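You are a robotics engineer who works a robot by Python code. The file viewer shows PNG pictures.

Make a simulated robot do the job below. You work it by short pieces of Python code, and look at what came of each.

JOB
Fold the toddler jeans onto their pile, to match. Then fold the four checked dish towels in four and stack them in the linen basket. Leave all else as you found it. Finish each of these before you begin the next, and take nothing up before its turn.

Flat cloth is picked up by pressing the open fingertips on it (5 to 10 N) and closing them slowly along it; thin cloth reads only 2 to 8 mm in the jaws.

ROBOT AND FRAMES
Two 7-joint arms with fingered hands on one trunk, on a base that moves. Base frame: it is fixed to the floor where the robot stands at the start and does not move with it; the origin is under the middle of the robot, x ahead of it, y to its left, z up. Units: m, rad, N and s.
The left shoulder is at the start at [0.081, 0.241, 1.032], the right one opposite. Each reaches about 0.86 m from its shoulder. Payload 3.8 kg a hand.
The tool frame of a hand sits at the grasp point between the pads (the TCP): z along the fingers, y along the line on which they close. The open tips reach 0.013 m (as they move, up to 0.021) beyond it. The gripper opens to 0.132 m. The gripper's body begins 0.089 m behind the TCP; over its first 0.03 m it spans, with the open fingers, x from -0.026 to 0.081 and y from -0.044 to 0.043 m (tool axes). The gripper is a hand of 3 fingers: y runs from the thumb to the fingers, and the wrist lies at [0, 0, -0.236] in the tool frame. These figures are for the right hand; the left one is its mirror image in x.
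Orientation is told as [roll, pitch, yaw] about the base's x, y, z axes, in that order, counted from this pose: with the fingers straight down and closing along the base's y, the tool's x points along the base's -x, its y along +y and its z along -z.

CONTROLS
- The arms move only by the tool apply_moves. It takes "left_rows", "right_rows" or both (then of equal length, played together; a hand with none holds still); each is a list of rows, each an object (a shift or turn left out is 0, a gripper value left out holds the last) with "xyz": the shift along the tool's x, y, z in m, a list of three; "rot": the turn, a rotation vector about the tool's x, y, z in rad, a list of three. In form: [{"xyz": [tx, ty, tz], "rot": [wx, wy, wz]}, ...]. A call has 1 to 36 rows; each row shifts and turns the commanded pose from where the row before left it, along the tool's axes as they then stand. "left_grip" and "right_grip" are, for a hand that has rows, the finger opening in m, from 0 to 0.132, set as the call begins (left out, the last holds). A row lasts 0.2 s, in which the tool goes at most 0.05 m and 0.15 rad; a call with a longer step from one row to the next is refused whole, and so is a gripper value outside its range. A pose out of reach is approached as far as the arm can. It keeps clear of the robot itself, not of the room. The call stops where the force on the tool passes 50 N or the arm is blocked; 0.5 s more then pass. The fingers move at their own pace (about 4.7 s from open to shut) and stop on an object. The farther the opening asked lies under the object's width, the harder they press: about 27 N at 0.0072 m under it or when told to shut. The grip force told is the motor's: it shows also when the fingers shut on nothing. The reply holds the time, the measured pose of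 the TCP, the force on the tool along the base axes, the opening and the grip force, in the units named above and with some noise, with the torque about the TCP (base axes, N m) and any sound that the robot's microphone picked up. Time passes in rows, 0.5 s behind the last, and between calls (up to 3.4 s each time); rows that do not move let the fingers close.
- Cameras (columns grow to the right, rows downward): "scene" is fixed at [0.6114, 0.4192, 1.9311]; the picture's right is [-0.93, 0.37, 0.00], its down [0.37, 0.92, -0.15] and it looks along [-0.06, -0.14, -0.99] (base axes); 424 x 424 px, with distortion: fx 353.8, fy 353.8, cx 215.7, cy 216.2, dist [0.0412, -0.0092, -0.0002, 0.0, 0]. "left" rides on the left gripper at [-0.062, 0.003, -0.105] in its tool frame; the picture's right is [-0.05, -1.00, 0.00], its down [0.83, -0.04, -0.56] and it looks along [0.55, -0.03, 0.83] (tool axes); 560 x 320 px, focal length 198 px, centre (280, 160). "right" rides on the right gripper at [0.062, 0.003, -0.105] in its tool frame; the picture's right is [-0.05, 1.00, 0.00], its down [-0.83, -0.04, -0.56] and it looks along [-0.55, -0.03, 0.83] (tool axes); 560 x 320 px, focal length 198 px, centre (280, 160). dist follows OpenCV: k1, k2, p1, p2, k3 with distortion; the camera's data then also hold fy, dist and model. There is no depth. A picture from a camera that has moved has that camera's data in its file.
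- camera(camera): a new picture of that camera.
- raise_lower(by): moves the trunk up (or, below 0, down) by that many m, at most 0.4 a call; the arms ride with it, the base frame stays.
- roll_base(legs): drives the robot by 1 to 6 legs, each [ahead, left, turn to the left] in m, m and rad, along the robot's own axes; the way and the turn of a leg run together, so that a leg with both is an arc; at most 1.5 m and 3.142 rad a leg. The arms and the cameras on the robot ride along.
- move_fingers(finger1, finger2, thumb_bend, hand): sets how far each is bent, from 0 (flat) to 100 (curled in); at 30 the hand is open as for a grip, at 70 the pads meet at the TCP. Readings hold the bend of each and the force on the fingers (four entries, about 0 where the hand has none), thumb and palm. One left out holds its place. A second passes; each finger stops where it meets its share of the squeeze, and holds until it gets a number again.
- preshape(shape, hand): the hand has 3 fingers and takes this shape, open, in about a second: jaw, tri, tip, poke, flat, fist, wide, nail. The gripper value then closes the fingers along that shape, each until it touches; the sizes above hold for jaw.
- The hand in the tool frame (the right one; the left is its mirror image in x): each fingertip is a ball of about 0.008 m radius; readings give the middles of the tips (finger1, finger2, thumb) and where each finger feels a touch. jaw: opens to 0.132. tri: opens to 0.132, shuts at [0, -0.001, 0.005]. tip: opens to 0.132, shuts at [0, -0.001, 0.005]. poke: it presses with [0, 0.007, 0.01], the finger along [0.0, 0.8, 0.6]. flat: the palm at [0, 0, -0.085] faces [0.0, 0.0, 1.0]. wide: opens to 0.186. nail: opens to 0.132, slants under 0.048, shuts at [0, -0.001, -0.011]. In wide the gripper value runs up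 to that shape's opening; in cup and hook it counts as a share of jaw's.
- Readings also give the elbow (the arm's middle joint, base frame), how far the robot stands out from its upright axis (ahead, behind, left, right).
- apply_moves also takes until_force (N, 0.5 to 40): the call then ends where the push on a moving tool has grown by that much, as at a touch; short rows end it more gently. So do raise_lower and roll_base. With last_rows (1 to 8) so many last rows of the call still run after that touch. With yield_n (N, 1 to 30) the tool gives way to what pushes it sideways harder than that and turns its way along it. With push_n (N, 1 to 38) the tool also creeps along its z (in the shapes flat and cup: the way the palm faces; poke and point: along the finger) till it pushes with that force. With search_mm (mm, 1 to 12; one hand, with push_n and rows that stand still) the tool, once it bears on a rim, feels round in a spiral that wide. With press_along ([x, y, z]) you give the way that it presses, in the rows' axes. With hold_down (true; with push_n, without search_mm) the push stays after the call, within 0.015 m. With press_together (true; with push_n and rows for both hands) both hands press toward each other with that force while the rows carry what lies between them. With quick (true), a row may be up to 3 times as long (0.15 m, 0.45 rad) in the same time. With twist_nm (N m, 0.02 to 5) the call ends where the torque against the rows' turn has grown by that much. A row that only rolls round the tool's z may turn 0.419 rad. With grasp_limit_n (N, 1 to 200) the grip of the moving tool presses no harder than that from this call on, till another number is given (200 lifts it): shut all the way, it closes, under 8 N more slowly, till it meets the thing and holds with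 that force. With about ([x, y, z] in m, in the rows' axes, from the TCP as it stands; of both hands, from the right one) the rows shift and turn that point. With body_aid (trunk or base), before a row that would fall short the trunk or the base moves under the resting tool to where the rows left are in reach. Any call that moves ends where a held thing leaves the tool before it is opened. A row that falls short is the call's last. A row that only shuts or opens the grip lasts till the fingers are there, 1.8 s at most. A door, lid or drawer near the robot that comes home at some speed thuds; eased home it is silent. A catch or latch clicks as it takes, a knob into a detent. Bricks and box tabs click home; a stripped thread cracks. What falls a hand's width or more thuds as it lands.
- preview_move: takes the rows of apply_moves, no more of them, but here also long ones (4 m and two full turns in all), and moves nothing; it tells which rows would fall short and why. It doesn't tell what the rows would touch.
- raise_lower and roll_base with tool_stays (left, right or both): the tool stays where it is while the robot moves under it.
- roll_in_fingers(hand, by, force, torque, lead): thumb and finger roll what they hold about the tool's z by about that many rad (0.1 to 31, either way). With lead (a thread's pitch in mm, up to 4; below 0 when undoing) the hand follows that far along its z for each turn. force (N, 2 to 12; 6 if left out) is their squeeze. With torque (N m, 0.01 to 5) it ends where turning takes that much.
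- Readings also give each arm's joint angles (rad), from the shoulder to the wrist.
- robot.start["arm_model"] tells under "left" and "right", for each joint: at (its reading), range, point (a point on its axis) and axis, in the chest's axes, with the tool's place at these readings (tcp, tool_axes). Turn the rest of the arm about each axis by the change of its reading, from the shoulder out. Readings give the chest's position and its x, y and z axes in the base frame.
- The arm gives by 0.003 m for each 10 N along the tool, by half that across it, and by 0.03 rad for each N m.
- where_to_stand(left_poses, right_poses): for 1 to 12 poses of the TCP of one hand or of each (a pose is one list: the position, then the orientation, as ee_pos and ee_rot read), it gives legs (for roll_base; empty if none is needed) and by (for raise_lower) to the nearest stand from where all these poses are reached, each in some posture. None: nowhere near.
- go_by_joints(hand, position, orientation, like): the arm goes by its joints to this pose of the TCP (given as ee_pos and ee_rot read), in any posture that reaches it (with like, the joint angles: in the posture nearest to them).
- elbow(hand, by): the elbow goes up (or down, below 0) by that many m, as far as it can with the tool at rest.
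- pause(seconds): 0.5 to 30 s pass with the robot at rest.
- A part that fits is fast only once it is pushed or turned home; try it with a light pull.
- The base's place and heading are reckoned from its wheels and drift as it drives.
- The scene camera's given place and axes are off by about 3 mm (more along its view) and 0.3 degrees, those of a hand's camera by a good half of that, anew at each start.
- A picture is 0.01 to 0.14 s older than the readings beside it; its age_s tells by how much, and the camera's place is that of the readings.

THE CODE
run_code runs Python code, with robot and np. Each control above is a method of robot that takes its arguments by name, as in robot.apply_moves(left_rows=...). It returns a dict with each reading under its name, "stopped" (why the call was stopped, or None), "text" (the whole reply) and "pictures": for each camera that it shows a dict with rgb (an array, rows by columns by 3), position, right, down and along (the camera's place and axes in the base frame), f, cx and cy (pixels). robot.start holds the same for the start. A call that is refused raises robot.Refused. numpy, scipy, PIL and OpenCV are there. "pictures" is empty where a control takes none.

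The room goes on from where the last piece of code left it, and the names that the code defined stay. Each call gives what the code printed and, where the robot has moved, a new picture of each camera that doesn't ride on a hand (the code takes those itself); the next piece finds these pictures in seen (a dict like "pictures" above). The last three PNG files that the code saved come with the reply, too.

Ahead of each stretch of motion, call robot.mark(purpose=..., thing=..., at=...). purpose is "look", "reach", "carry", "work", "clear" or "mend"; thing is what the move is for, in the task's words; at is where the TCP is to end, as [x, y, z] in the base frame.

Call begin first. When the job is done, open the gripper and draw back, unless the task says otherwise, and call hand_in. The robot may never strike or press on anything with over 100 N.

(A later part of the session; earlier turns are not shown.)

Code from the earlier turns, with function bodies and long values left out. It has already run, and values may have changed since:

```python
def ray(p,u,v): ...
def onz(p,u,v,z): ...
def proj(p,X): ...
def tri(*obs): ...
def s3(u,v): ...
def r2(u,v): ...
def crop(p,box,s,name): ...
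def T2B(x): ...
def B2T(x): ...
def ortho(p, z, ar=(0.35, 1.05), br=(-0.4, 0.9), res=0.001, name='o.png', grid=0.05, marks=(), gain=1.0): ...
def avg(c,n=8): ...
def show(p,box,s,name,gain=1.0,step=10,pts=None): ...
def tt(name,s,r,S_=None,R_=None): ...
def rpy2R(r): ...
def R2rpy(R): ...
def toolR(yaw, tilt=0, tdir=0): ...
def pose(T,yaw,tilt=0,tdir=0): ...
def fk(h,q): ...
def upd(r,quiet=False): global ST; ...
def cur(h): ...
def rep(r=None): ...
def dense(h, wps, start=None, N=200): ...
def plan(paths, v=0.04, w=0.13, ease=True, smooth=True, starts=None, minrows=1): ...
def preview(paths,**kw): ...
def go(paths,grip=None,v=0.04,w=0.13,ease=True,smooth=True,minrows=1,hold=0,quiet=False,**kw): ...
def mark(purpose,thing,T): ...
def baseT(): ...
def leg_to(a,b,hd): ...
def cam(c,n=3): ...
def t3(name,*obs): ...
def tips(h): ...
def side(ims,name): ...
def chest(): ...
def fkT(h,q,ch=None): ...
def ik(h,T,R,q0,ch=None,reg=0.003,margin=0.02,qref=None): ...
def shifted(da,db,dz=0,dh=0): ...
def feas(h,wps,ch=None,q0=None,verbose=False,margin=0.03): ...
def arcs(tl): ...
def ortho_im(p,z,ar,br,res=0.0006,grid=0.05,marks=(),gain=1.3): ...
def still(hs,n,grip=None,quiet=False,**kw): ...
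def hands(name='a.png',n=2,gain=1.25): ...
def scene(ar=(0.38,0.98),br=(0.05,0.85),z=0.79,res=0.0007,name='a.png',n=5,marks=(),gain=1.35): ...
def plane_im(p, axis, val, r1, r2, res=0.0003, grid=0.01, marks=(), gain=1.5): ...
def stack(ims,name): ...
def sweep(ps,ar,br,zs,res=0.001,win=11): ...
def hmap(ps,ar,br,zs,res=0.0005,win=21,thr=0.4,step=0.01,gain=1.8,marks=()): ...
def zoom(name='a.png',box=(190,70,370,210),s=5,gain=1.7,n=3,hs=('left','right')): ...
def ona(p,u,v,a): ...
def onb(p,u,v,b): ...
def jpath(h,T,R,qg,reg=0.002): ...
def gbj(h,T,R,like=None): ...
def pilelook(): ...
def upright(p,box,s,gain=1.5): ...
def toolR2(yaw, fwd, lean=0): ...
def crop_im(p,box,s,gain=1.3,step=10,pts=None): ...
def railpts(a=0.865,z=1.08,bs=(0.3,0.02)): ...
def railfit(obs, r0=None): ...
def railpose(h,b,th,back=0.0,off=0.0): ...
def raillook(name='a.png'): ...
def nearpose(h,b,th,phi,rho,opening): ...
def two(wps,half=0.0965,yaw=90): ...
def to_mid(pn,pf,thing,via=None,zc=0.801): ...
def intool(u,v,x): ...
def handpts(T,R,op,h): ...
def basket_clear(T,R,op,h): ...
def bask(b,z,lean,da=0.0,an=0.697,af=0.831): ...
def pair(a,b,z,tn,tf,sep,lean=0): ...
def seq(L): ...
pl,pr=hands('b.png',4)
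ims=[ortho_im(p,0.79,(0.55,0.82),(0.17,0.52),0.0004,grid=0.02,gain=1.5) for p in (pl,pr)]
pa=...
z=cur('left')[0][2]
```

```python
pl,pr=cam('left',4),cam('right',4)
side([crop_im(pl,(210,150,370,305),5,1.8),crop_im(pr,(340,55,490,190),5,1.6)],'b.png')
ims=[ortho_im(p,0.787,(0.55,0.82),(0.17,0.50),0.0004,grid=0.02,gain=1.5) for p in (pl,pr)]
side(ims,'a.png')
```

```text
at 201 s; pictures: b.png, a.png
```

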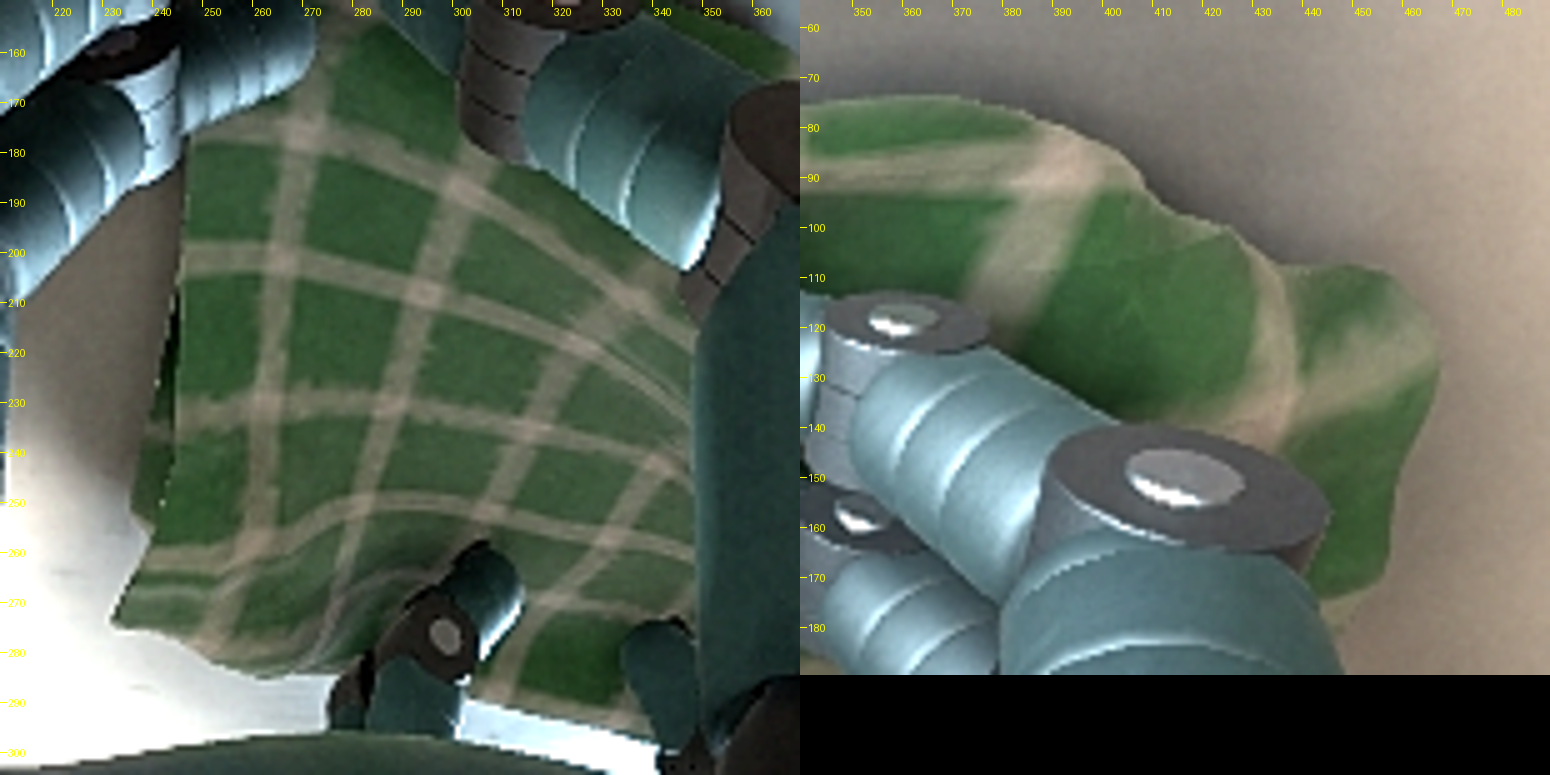

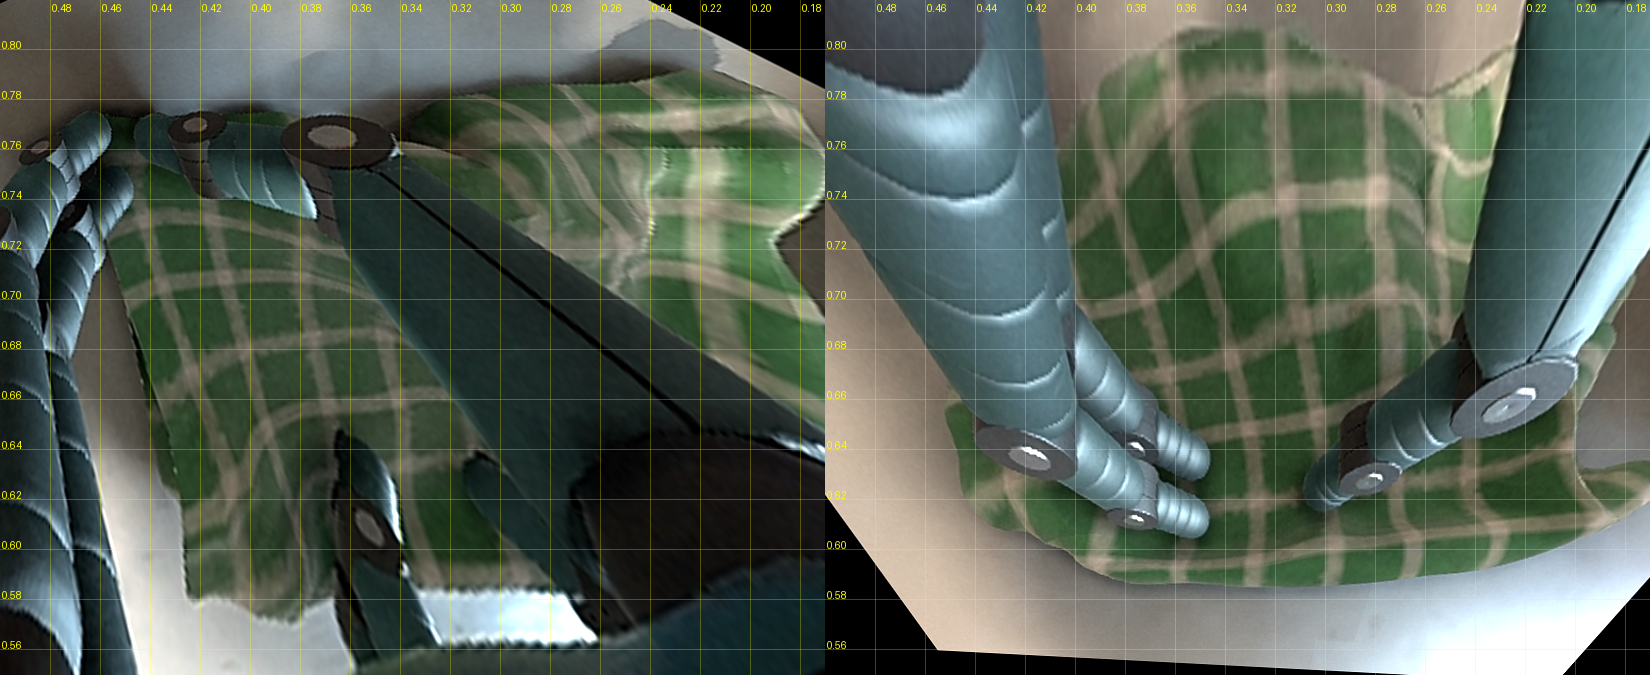

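```python
mark('reach','green checked dish towel',(0.63,0.301,0.83))
pa={'left':[((0.762,0.445,0.828),toolR(20)),((0.755,0.38,0.848),toolR(15)),((0.75,0.331,0.842),toolR(12))],'right':[((0.625,0.324,0.815),toolR(3)),((0.627,0.31,0.832),toolR(8)),((0.629,0.301,0.838),toolR(12))]}
go(pa,v=0.025,grip={'left':0.034,'right':0.034})
pl,pr=hands('b.png',4)
ims=[ortho_im(p,0.79,(0.55,0.82),(0.15,0.49),0.0004,grid=0.02,gain=1.5,marks=[(0.75,0.331),(0.629,0.301)]) for p in (pl,pr)]
side(ims,'a.png')
```

```text
t 203.3 stopped: None base [0.1225, 0.2338, 0.329]
  left [0.7502 0.331  0.8409] z [ 0.    0.01 -1.  ] y [-0.21  0.98  0.01] F [ 0.1  0.1 -0.3] gap 0.0348 gf 0.1 q [ 1.98  1.04 -1.28  1.61 -1.49  1.58 -0.34] elb [0.57 0.57 1.07]
  right [0.6294 0.3008 0.8359] z [-0. -0. -1.] y [-0.21  0.98  0.  ] F [ 0.1 -0.  -0.1] gap 0.0334 gf 0.1 q [ 2.27  0.4  -1.48  1.5   1.77 -1.44 -0.21] elb [0.6  0.01 1.11]
at 203 s; pictures: scene, b.png, a.png
```

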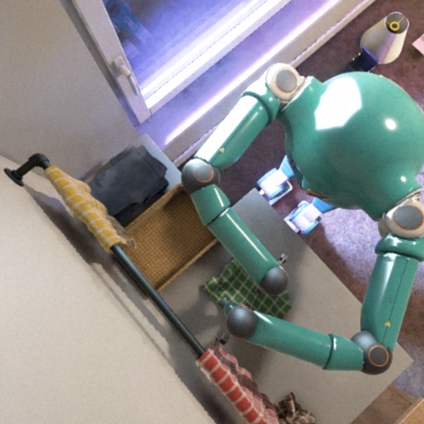

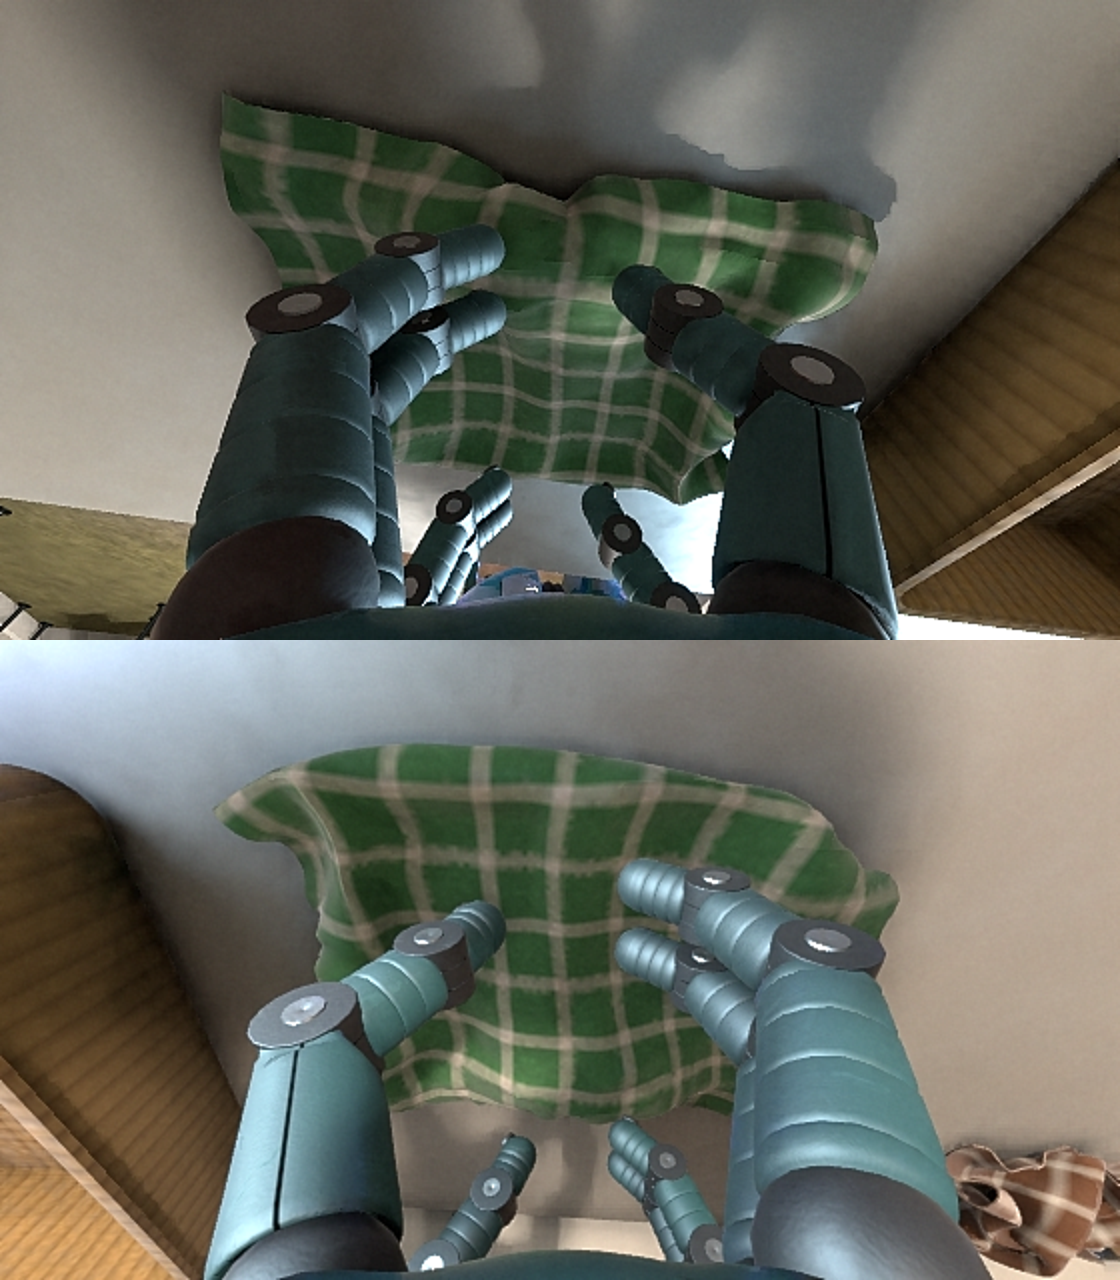

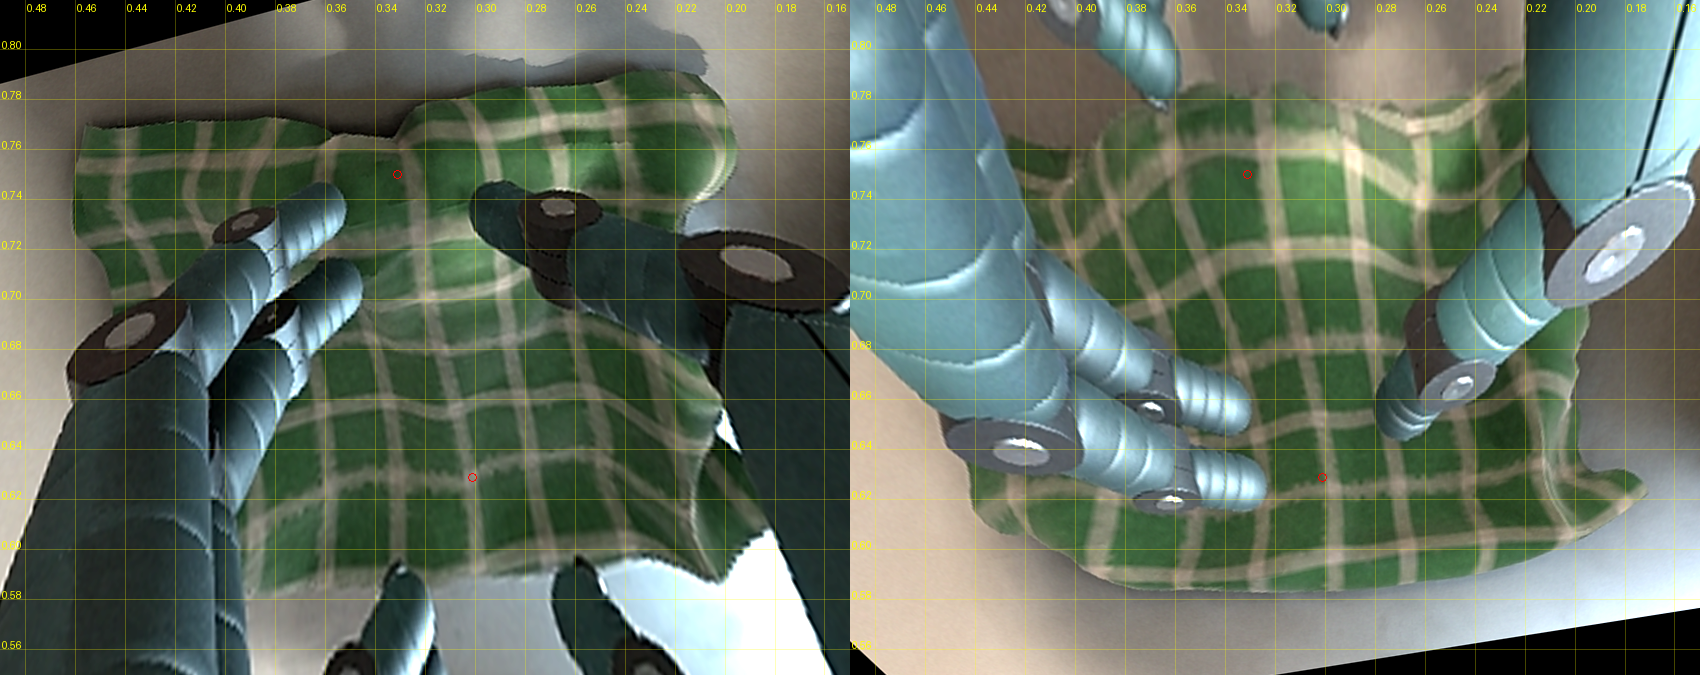

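```python
def bk(b,z,tn,tf,lean=0,ac=0.75,sep=0.118): return pair(ac,b,z,tn,tf,sep,lean)
L=[bk(0.30,0.93,14,14,0,0.70),bk(0.20,0.915,20,21,0,0.745),bk(0.11,0.905,24,26,0),bk(0.06,0.898,24,26,0),bk(0.03,0.88,24,26,-3),bk(0.01,0.855,24,26,-6),bk(-0.006,0.818,24,26,-8)]
for x in L[2:]: print([basket_clear(*x[h],0.0,h) for h in ('left','right')],[basket_clear(*x[h],0.026,h) for h in ('left','right')])
print(robot.preview_move(**plan(seq(L),v=0.04))['text'])
mark('reach','green checked dish towel',(0.627,0.299,0.796))
go({'left':[((0.742,0.324,0.802),toolR(12))],'right':[((0.627,0.299,0.801),toolR(12))]},v=0.02,quiet=True)
still(['left','right'],4,push_n=6)
hands('a.png')
mark('work','green checked dish towel',(0.627,0.299,0.796))
still(['left','right'],9,grip={'left':0.0,'right':0.0},push_n=6,grasp_limit_n=15)
hands('b.png')
```

```text
[np.float64(0.0304), np.float64(0.0307)] [np.float64(0.0302), np.float64(0.0306)]
[np.float64(0.0487), np.float64(0.0491)] [np.float64(0.0428), np.float64(0.0429)]
[np.float64(0.0543), np.float64(0.0454)] [np.float64(0.0512), np.float64(0.0453)]
[np.float64(0.0396), np.float64(0.0311)] [np.float64(0.0369), np.float64(0.0312)]
[np.float64(0.0096), np.float64(0.0097)] [np.float64(0.0036), np.float64(0.0039)]
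every row is in reach
left fingertips at the last pose, as now bent (base frame): [[0.77, 0.287, 0.817], [0.75, 0.279, 0.806], [0.776, 0.235, 0.82]]
right fingertips at the last pose, as now bent (base frame): [[0.64, 0.242, 0.804], [0.66, 0.25, 0.815], [0.666, 0.198, 0.818]]
t 205.9 stopped: None base [0.1225, 0.2338, 0.329]
  left [0.7416 0.3244 0.7977] z [ 0. -0. -1.] y [-0.2   0.98 -0.  ] F [0.5 0.9 4.4] gap 0.0351 gf 0.1 q [ 1.92  1.02 -1.32  1.65 -1.54  1.5  -0.31] elb [0.57 0.57 1.05]
  right [0.6266 0.2981 0.7949] z [ 0. -0. -1.] y [-0.21  0.98 -0.  ] F [ 0.4 -0.8  6.4] gap 0.0345 gf 0.0 q [ 2.22  0.39 -1.54  1.52  1.72 -1.37 -0.19] elb [0.6  0.01 1.09]
t 210.2 stopped: None base [0.1225, 0.2338, 0.329]
  left [0.7412 0.3246 0.7976] z [ 0.01 -0.   -1.  ] y [-0.2   0.98 -0.  ] F [-0.3  1.2  5.9] gap 0.0 gf 15.0 q [ 1.92  1.03 -1.32  1.66 -1.54  1.49 -0.31] elb [0.57 0.57 1.05]
  right [0.627  0.2987 0.7948] z [ 0.  0. -1.] y [-0.21  0.98  0.  ] F [ 0.3 -0.3  6.4] gap 0.002 gf 14.8 q [ 2.22  0.39 -1.53  1.52  1.72 -1.37 -0.2 ] elb [0.6  0.01 1.09]
at 210 s; pictures: scene, a.png, b.png
```

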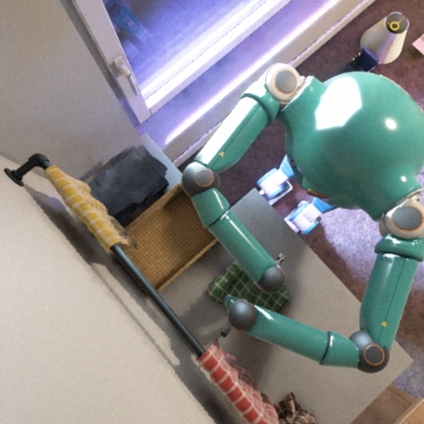

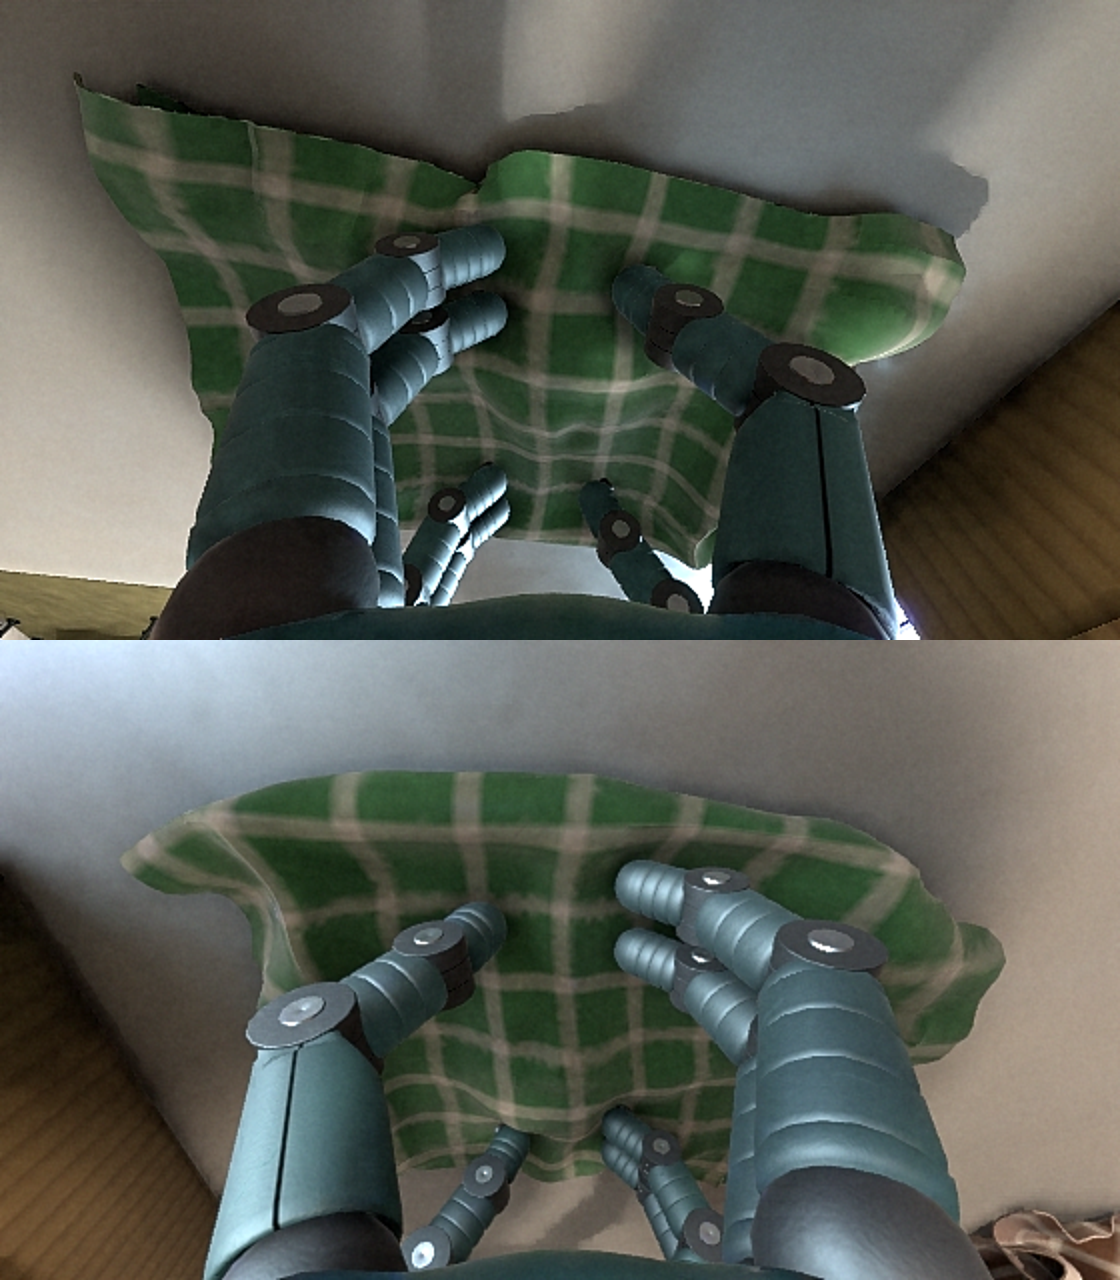

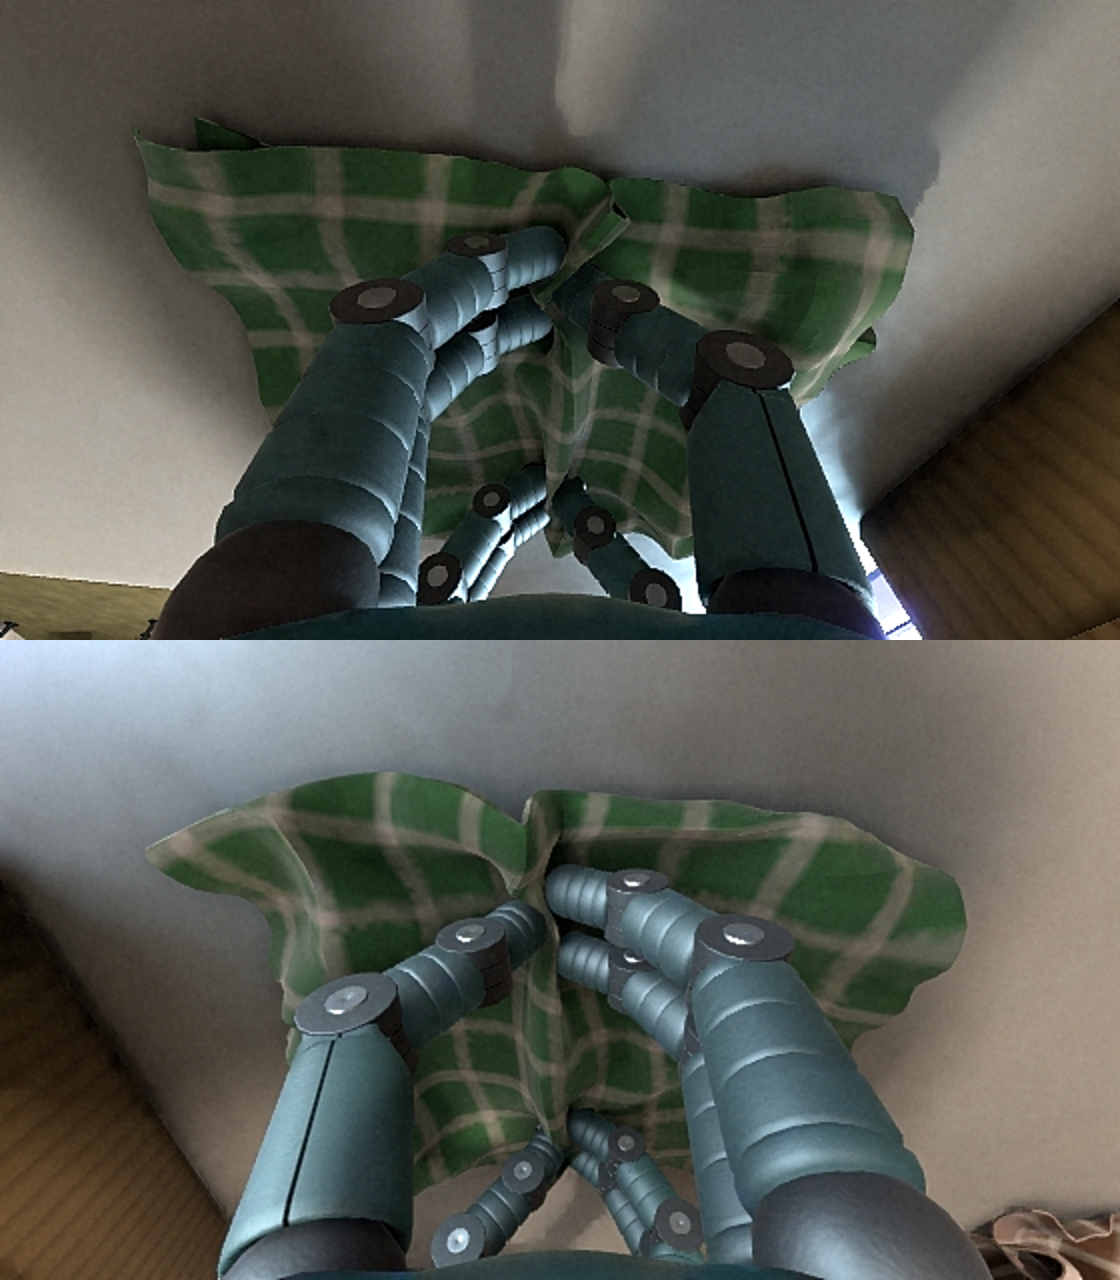

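```python
mark('work','green checked dish towel',(0.65,0.29,0.94))
pa={'left':[((0.743,0.319,0.86),toolR2(8,3)),((0.765,0.29,0.94),toolR2(0,14))],'right':[((0.627,0.302,0.857),toolR2(8,3)),((0.649,0.29,0.937),toolR2(0,14))]}
go(pa,v=0.022)
hands('b.png')
```

```text
t 212.4 stopped: None base [0.1225, 0.2338, 0.329]
  left [0.7665 0.2905 0.9374] z [ 0.24  0.   -0.97] y [0. 1. 0.] F [-2.1  0.3 -0.1] gap 0.0 gf 14.5 q [ 2.15  1.02 -1.22  1.68 -1.57  1.63 -0.42] elb [0.57 0.55 1.12]
  right [0.6493 0.2906 0.9351] z [ 0.25  0.   -0.97] y [-0.01  1.   -0.  ] F [ 2.1 -0.1 -0.6] gap 0.001 gf 15.6 q [ 2.48  0.49 -1.45  1.61  1.72 -1.5   0.07] elb [ 0.58 -0.01  1.18]
at 213 s; pictures: scene, b.png
```

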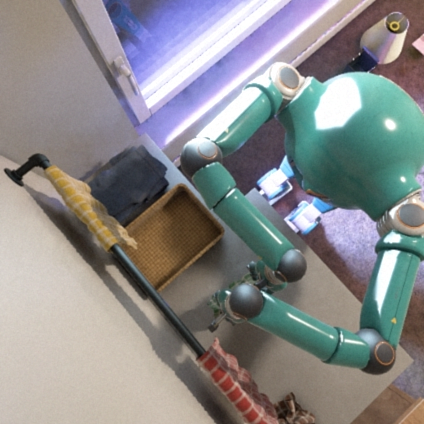

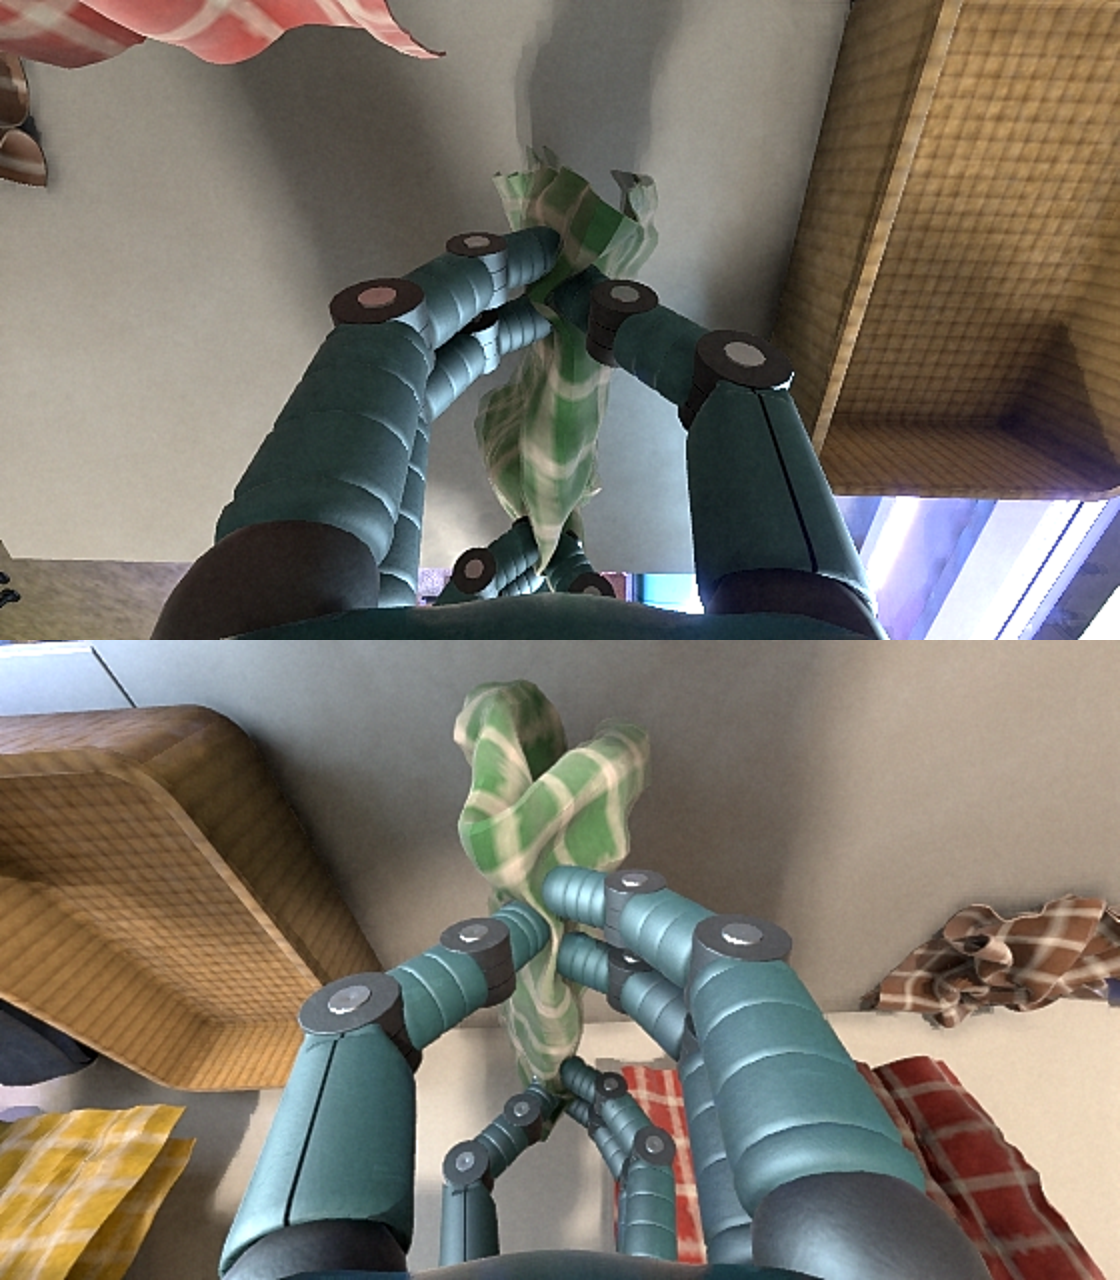

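```python
S=0.114
pa=seq([bk(0.235,0.935,21,22,0,0.748,S),bk(0.17,0.918,24,26,0,0.75,S),bk(0.11,0.905,24,26,0,0.75,S),bk(0.06,0.895,24,26,0,0.75,S),bk(0.03,0.876,24,26,-3,0.75,S)])
pv=preview(pa,v=0.018)
mark('carry','green checked dish towel',(0.693,0.03,0.876))
if 'every row' in pv['text']: go(pa,v=0.018)
hands('b.png');scene(ar=(0.55,0.95),br=(-0.15,0.3),res=0.0005,name='a.png',gain=1.6)
```

```text
18 rows: every row is in reach
left fingertips at the last pose, as now bent (base frame): [[0.765, 0.303, 0.876], [0.743, 0.298, 0.867], [0.758, 0.288, 0.874]]
right fingertips at the last pose, as now bent (base frame): [[0.635, 0.255, 0.867], [0.655, 0.263, 0.877], [0.65, 0.244, 0.873]]
t 218.3 stopped: None base [0.1225, 0.2338, 0.329]
  left [0.8079 0.0291 0.876 ] z [ 0.44 -0.05 -0.9 ] y [-0.    1.   -0.05] F [-0.2  0.5  0.2] gap 0.0 gf 15.1 q [ 2.23  0.27 -1.35  1.09 -1.88  1.41 -0.23] elb [0.6  0.32 1.08]
  right [0.6914 0.0292 0.8758] z [ 0.4  -0.05 -0.91] y [ 0.    1.   -0.06] F [ 0.6 -0.3 -0.6] gap 0.0008 gf 15.2 q [ 2.31  1.24 -1.62  2.23  1.38 -1.35 -0.05] elb [ 0.53 -0.24  1.15]
at 218 s; pictures: scene, b.png, a.png
```

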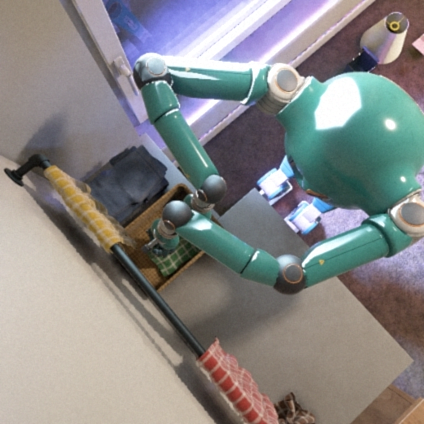

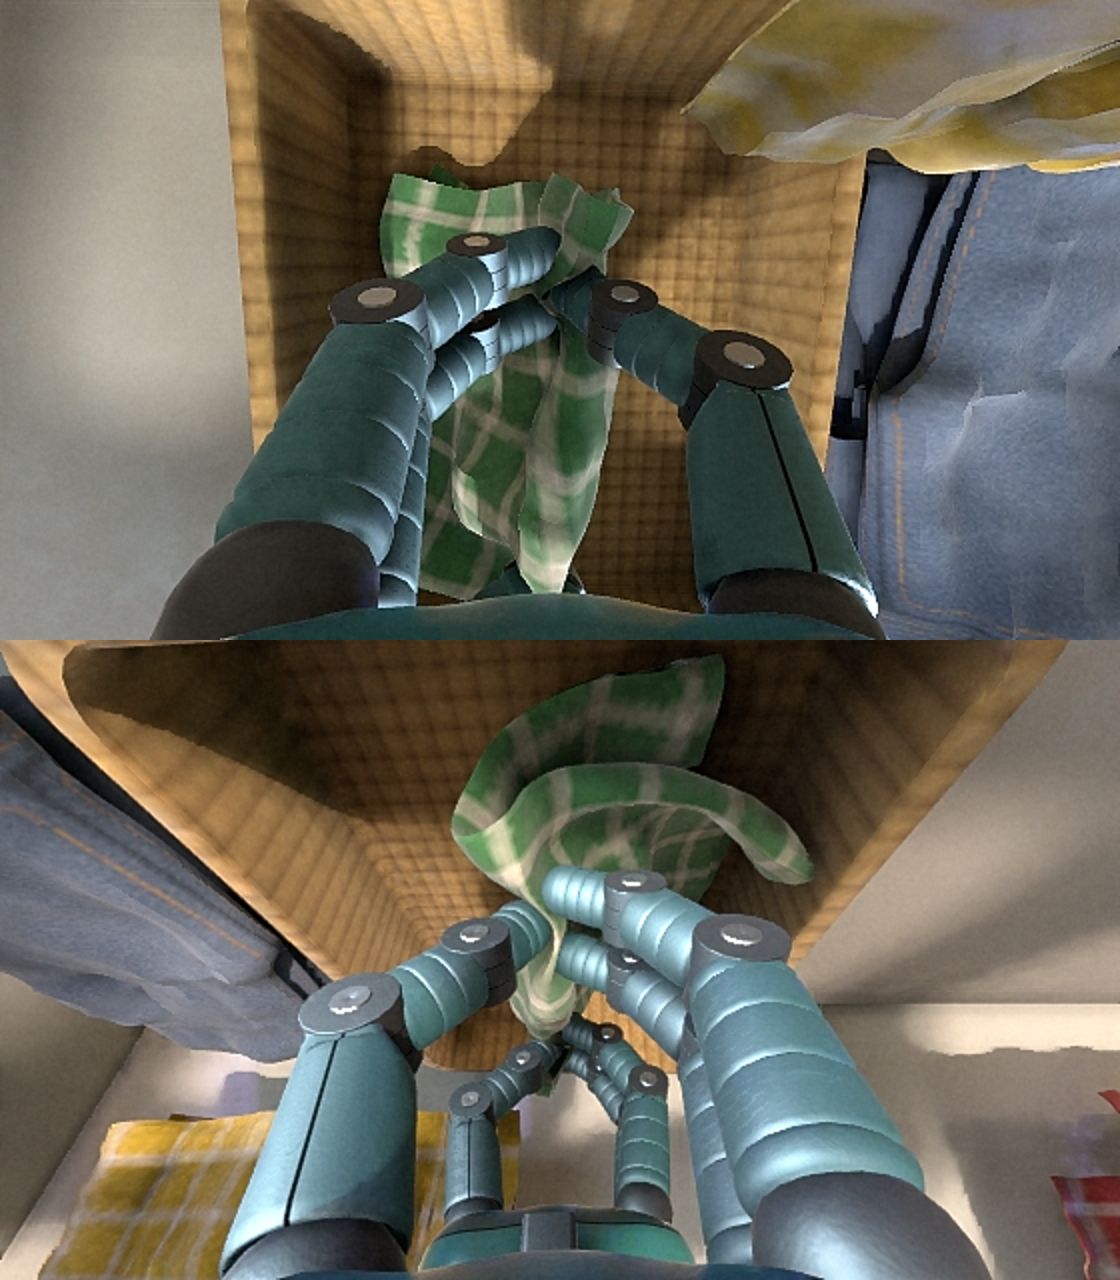

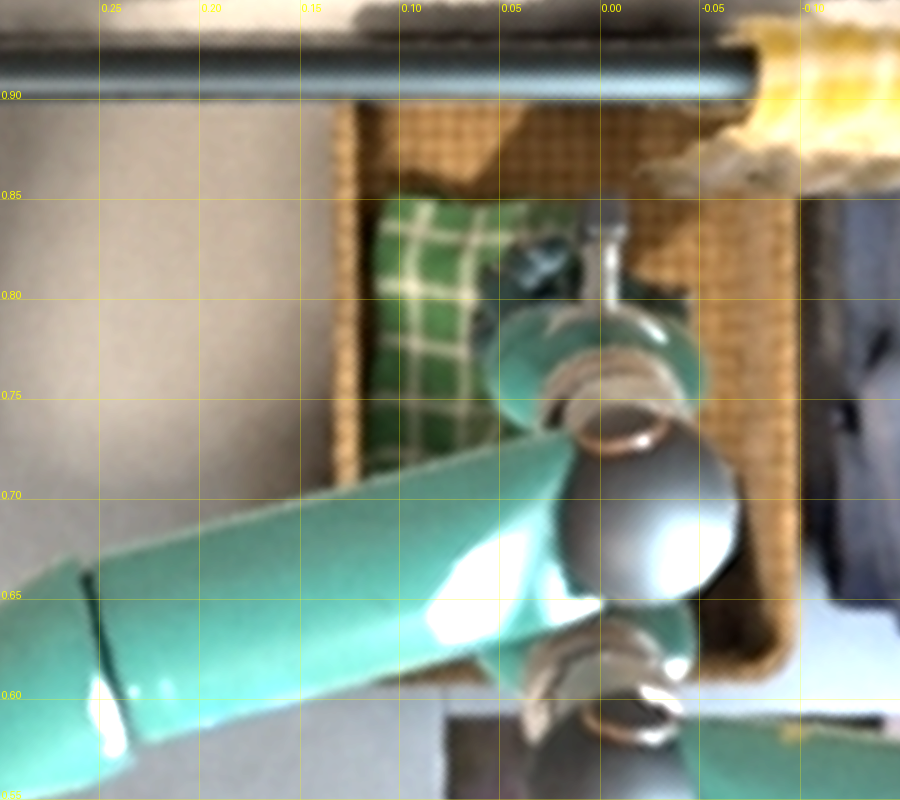

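```python
L=[bk(0.005,0.864,24,26,-7,0.75,S),bk(-0.009,0.843,24,26,-12,0.75,S),bk(-0.013,0.818,24,26,-15,0.75,S)]
for x in L: print([basket_clear(*x[h],0.0,h) for h in ('left','right')],[basket_clear(*x[h],0.024,h) for h in ('left','right')])
pa=seq(L);pv=preview(pa,v=0.012)
mark('carry','green checked dish towel',(0.693,-0.013,0.818))
if 'every row' in pv['text']: go(pa,v=0.012)
hands('b.png',gain=1.6);scene(ar=(0.55,0.95),br=(-0.15,0.3),res=0.0005,name='a.png',gain=1.6)
```

```text
[np.float64(0.0442), np.float64(0.0376)] [np.float64(0.0367), np.float64(0.0368)]
[np.float64(0.0238), np.float64(0.0243)] [np.float64(0.0188), np.float64(0.0189)]
[np.float64(0.0088), np.float64(0.0091)] [np.float64(0.005), np.float64(0.0055)]
8 rows: every row is in reach
left fingertips at the last pose, as now bent (base frame): [[0.778, 0.263, 0.817], [0.757, 0.255, 0.808], [0.771, 0.247, 0.817]]
right fingertips at the last pose, as now bent (base frame): [[0.651, 0.213, 0.809], [0.67, 0.224, 0.818], [0.665, 0.205, 0.817]]
t 220.3 stopped: None base [0.1225, 0.2338, 0.329]
  left [ 0.8068 -0.0126  0.8188] z [ 0.44 -0.23 -0.87] y [-0.    0.97 -0.26] F [0.2 0.5 0.7] gap 0.0 gf 15.1 q [ 2.1   0.25 -1.35  1.11 -1.98  1.18 -0.11] elb [0.6  0.32 1.04]
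  right [ 0.6932 -0.0126  0.8186] z [ 0.41 -0.24 -0.88] y [ 0.    0.97 -0.26] F [ 0.1 -0.3  0.1] gap 0.0006 gf 15.3 q [ 2.24  1.18 -1.76  2.23  1.2  -1.44 -0.02] elb [ 0.54 -0.23  1.13]
at 220 s; pictures: scene, b.png, a.png
```

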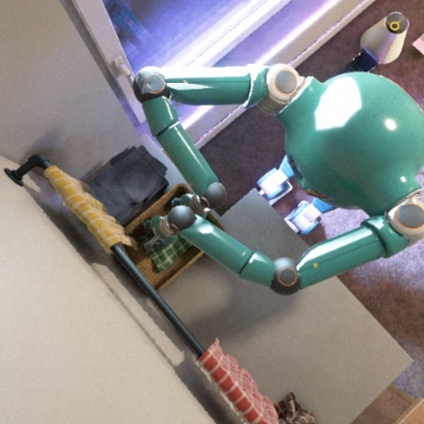

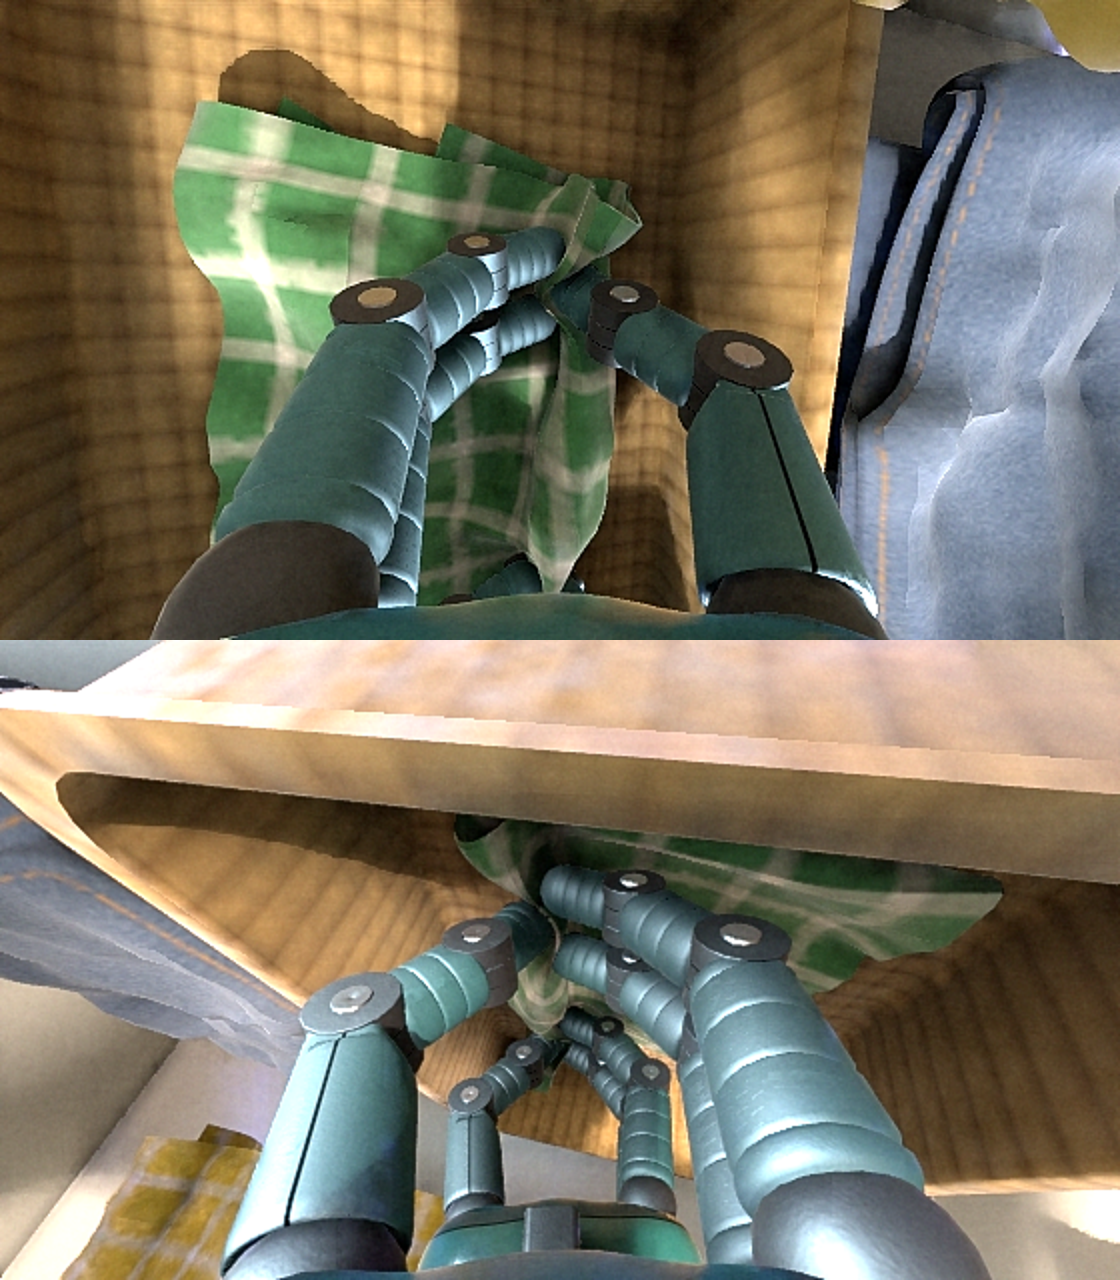

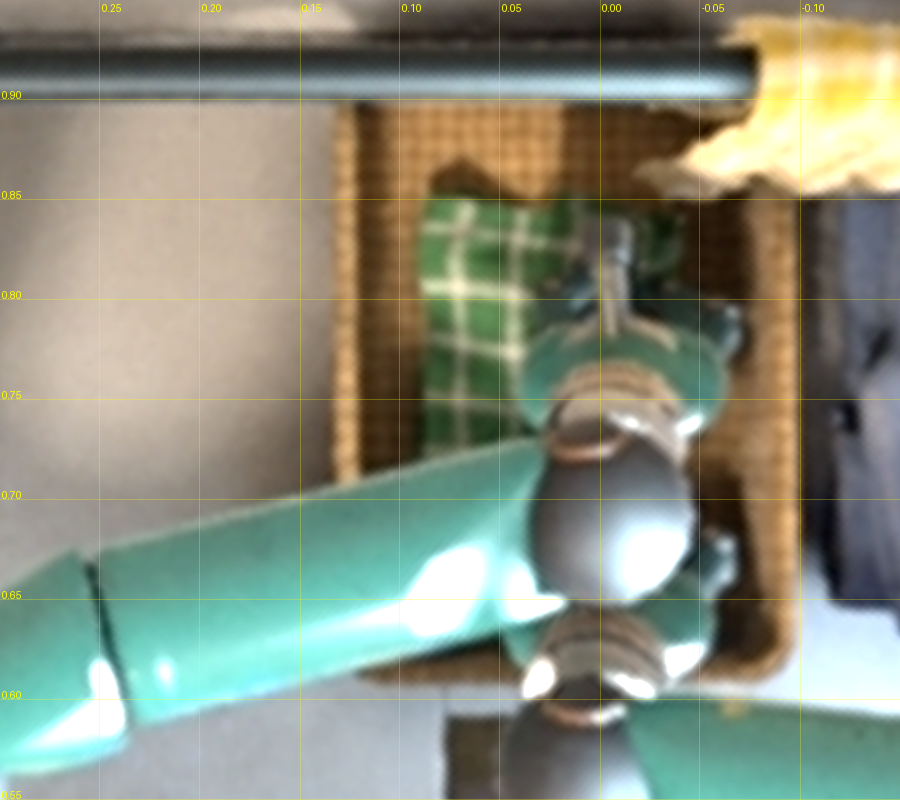

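```python
pl,pr=cam('left',5),cam('right',5)
stack([crop_im(pl,(80,20,340,170),6,1.8),crop_im(pr,(210,70,520,200),5,2.4)],'b.png')
for nm,u,v in [('topcorner',100,51),('2nd',141,50),('low',223,63),('fold',314,92)]:
    print(nm,[onz(pl,u,v,z).round(3) for z in (0.793,0.805,0.815)])
```

```text
topcorner [array([0.782, 0.361, 0.793]), array([0.781, 0.355, 0.805]), array([0.78 , 0.349, 0.815])]
2nd [array([0.792, 0.343, 0.793]), array([0.79 , 0.338, 0.805]), array([0.788, 0.334, 0.815])]
low [array([0.807, 0.299, 0.793]), array([0.803, 0.298, 0.805]), array([0.8  , 0.297, 0.815])]
fold [array([0.818, 0.233, 0.793]), array([0.813, 0.238, 0.805]), array([0.809, 0.241, 0.815])]
at 220 s; pictures: b.png
```

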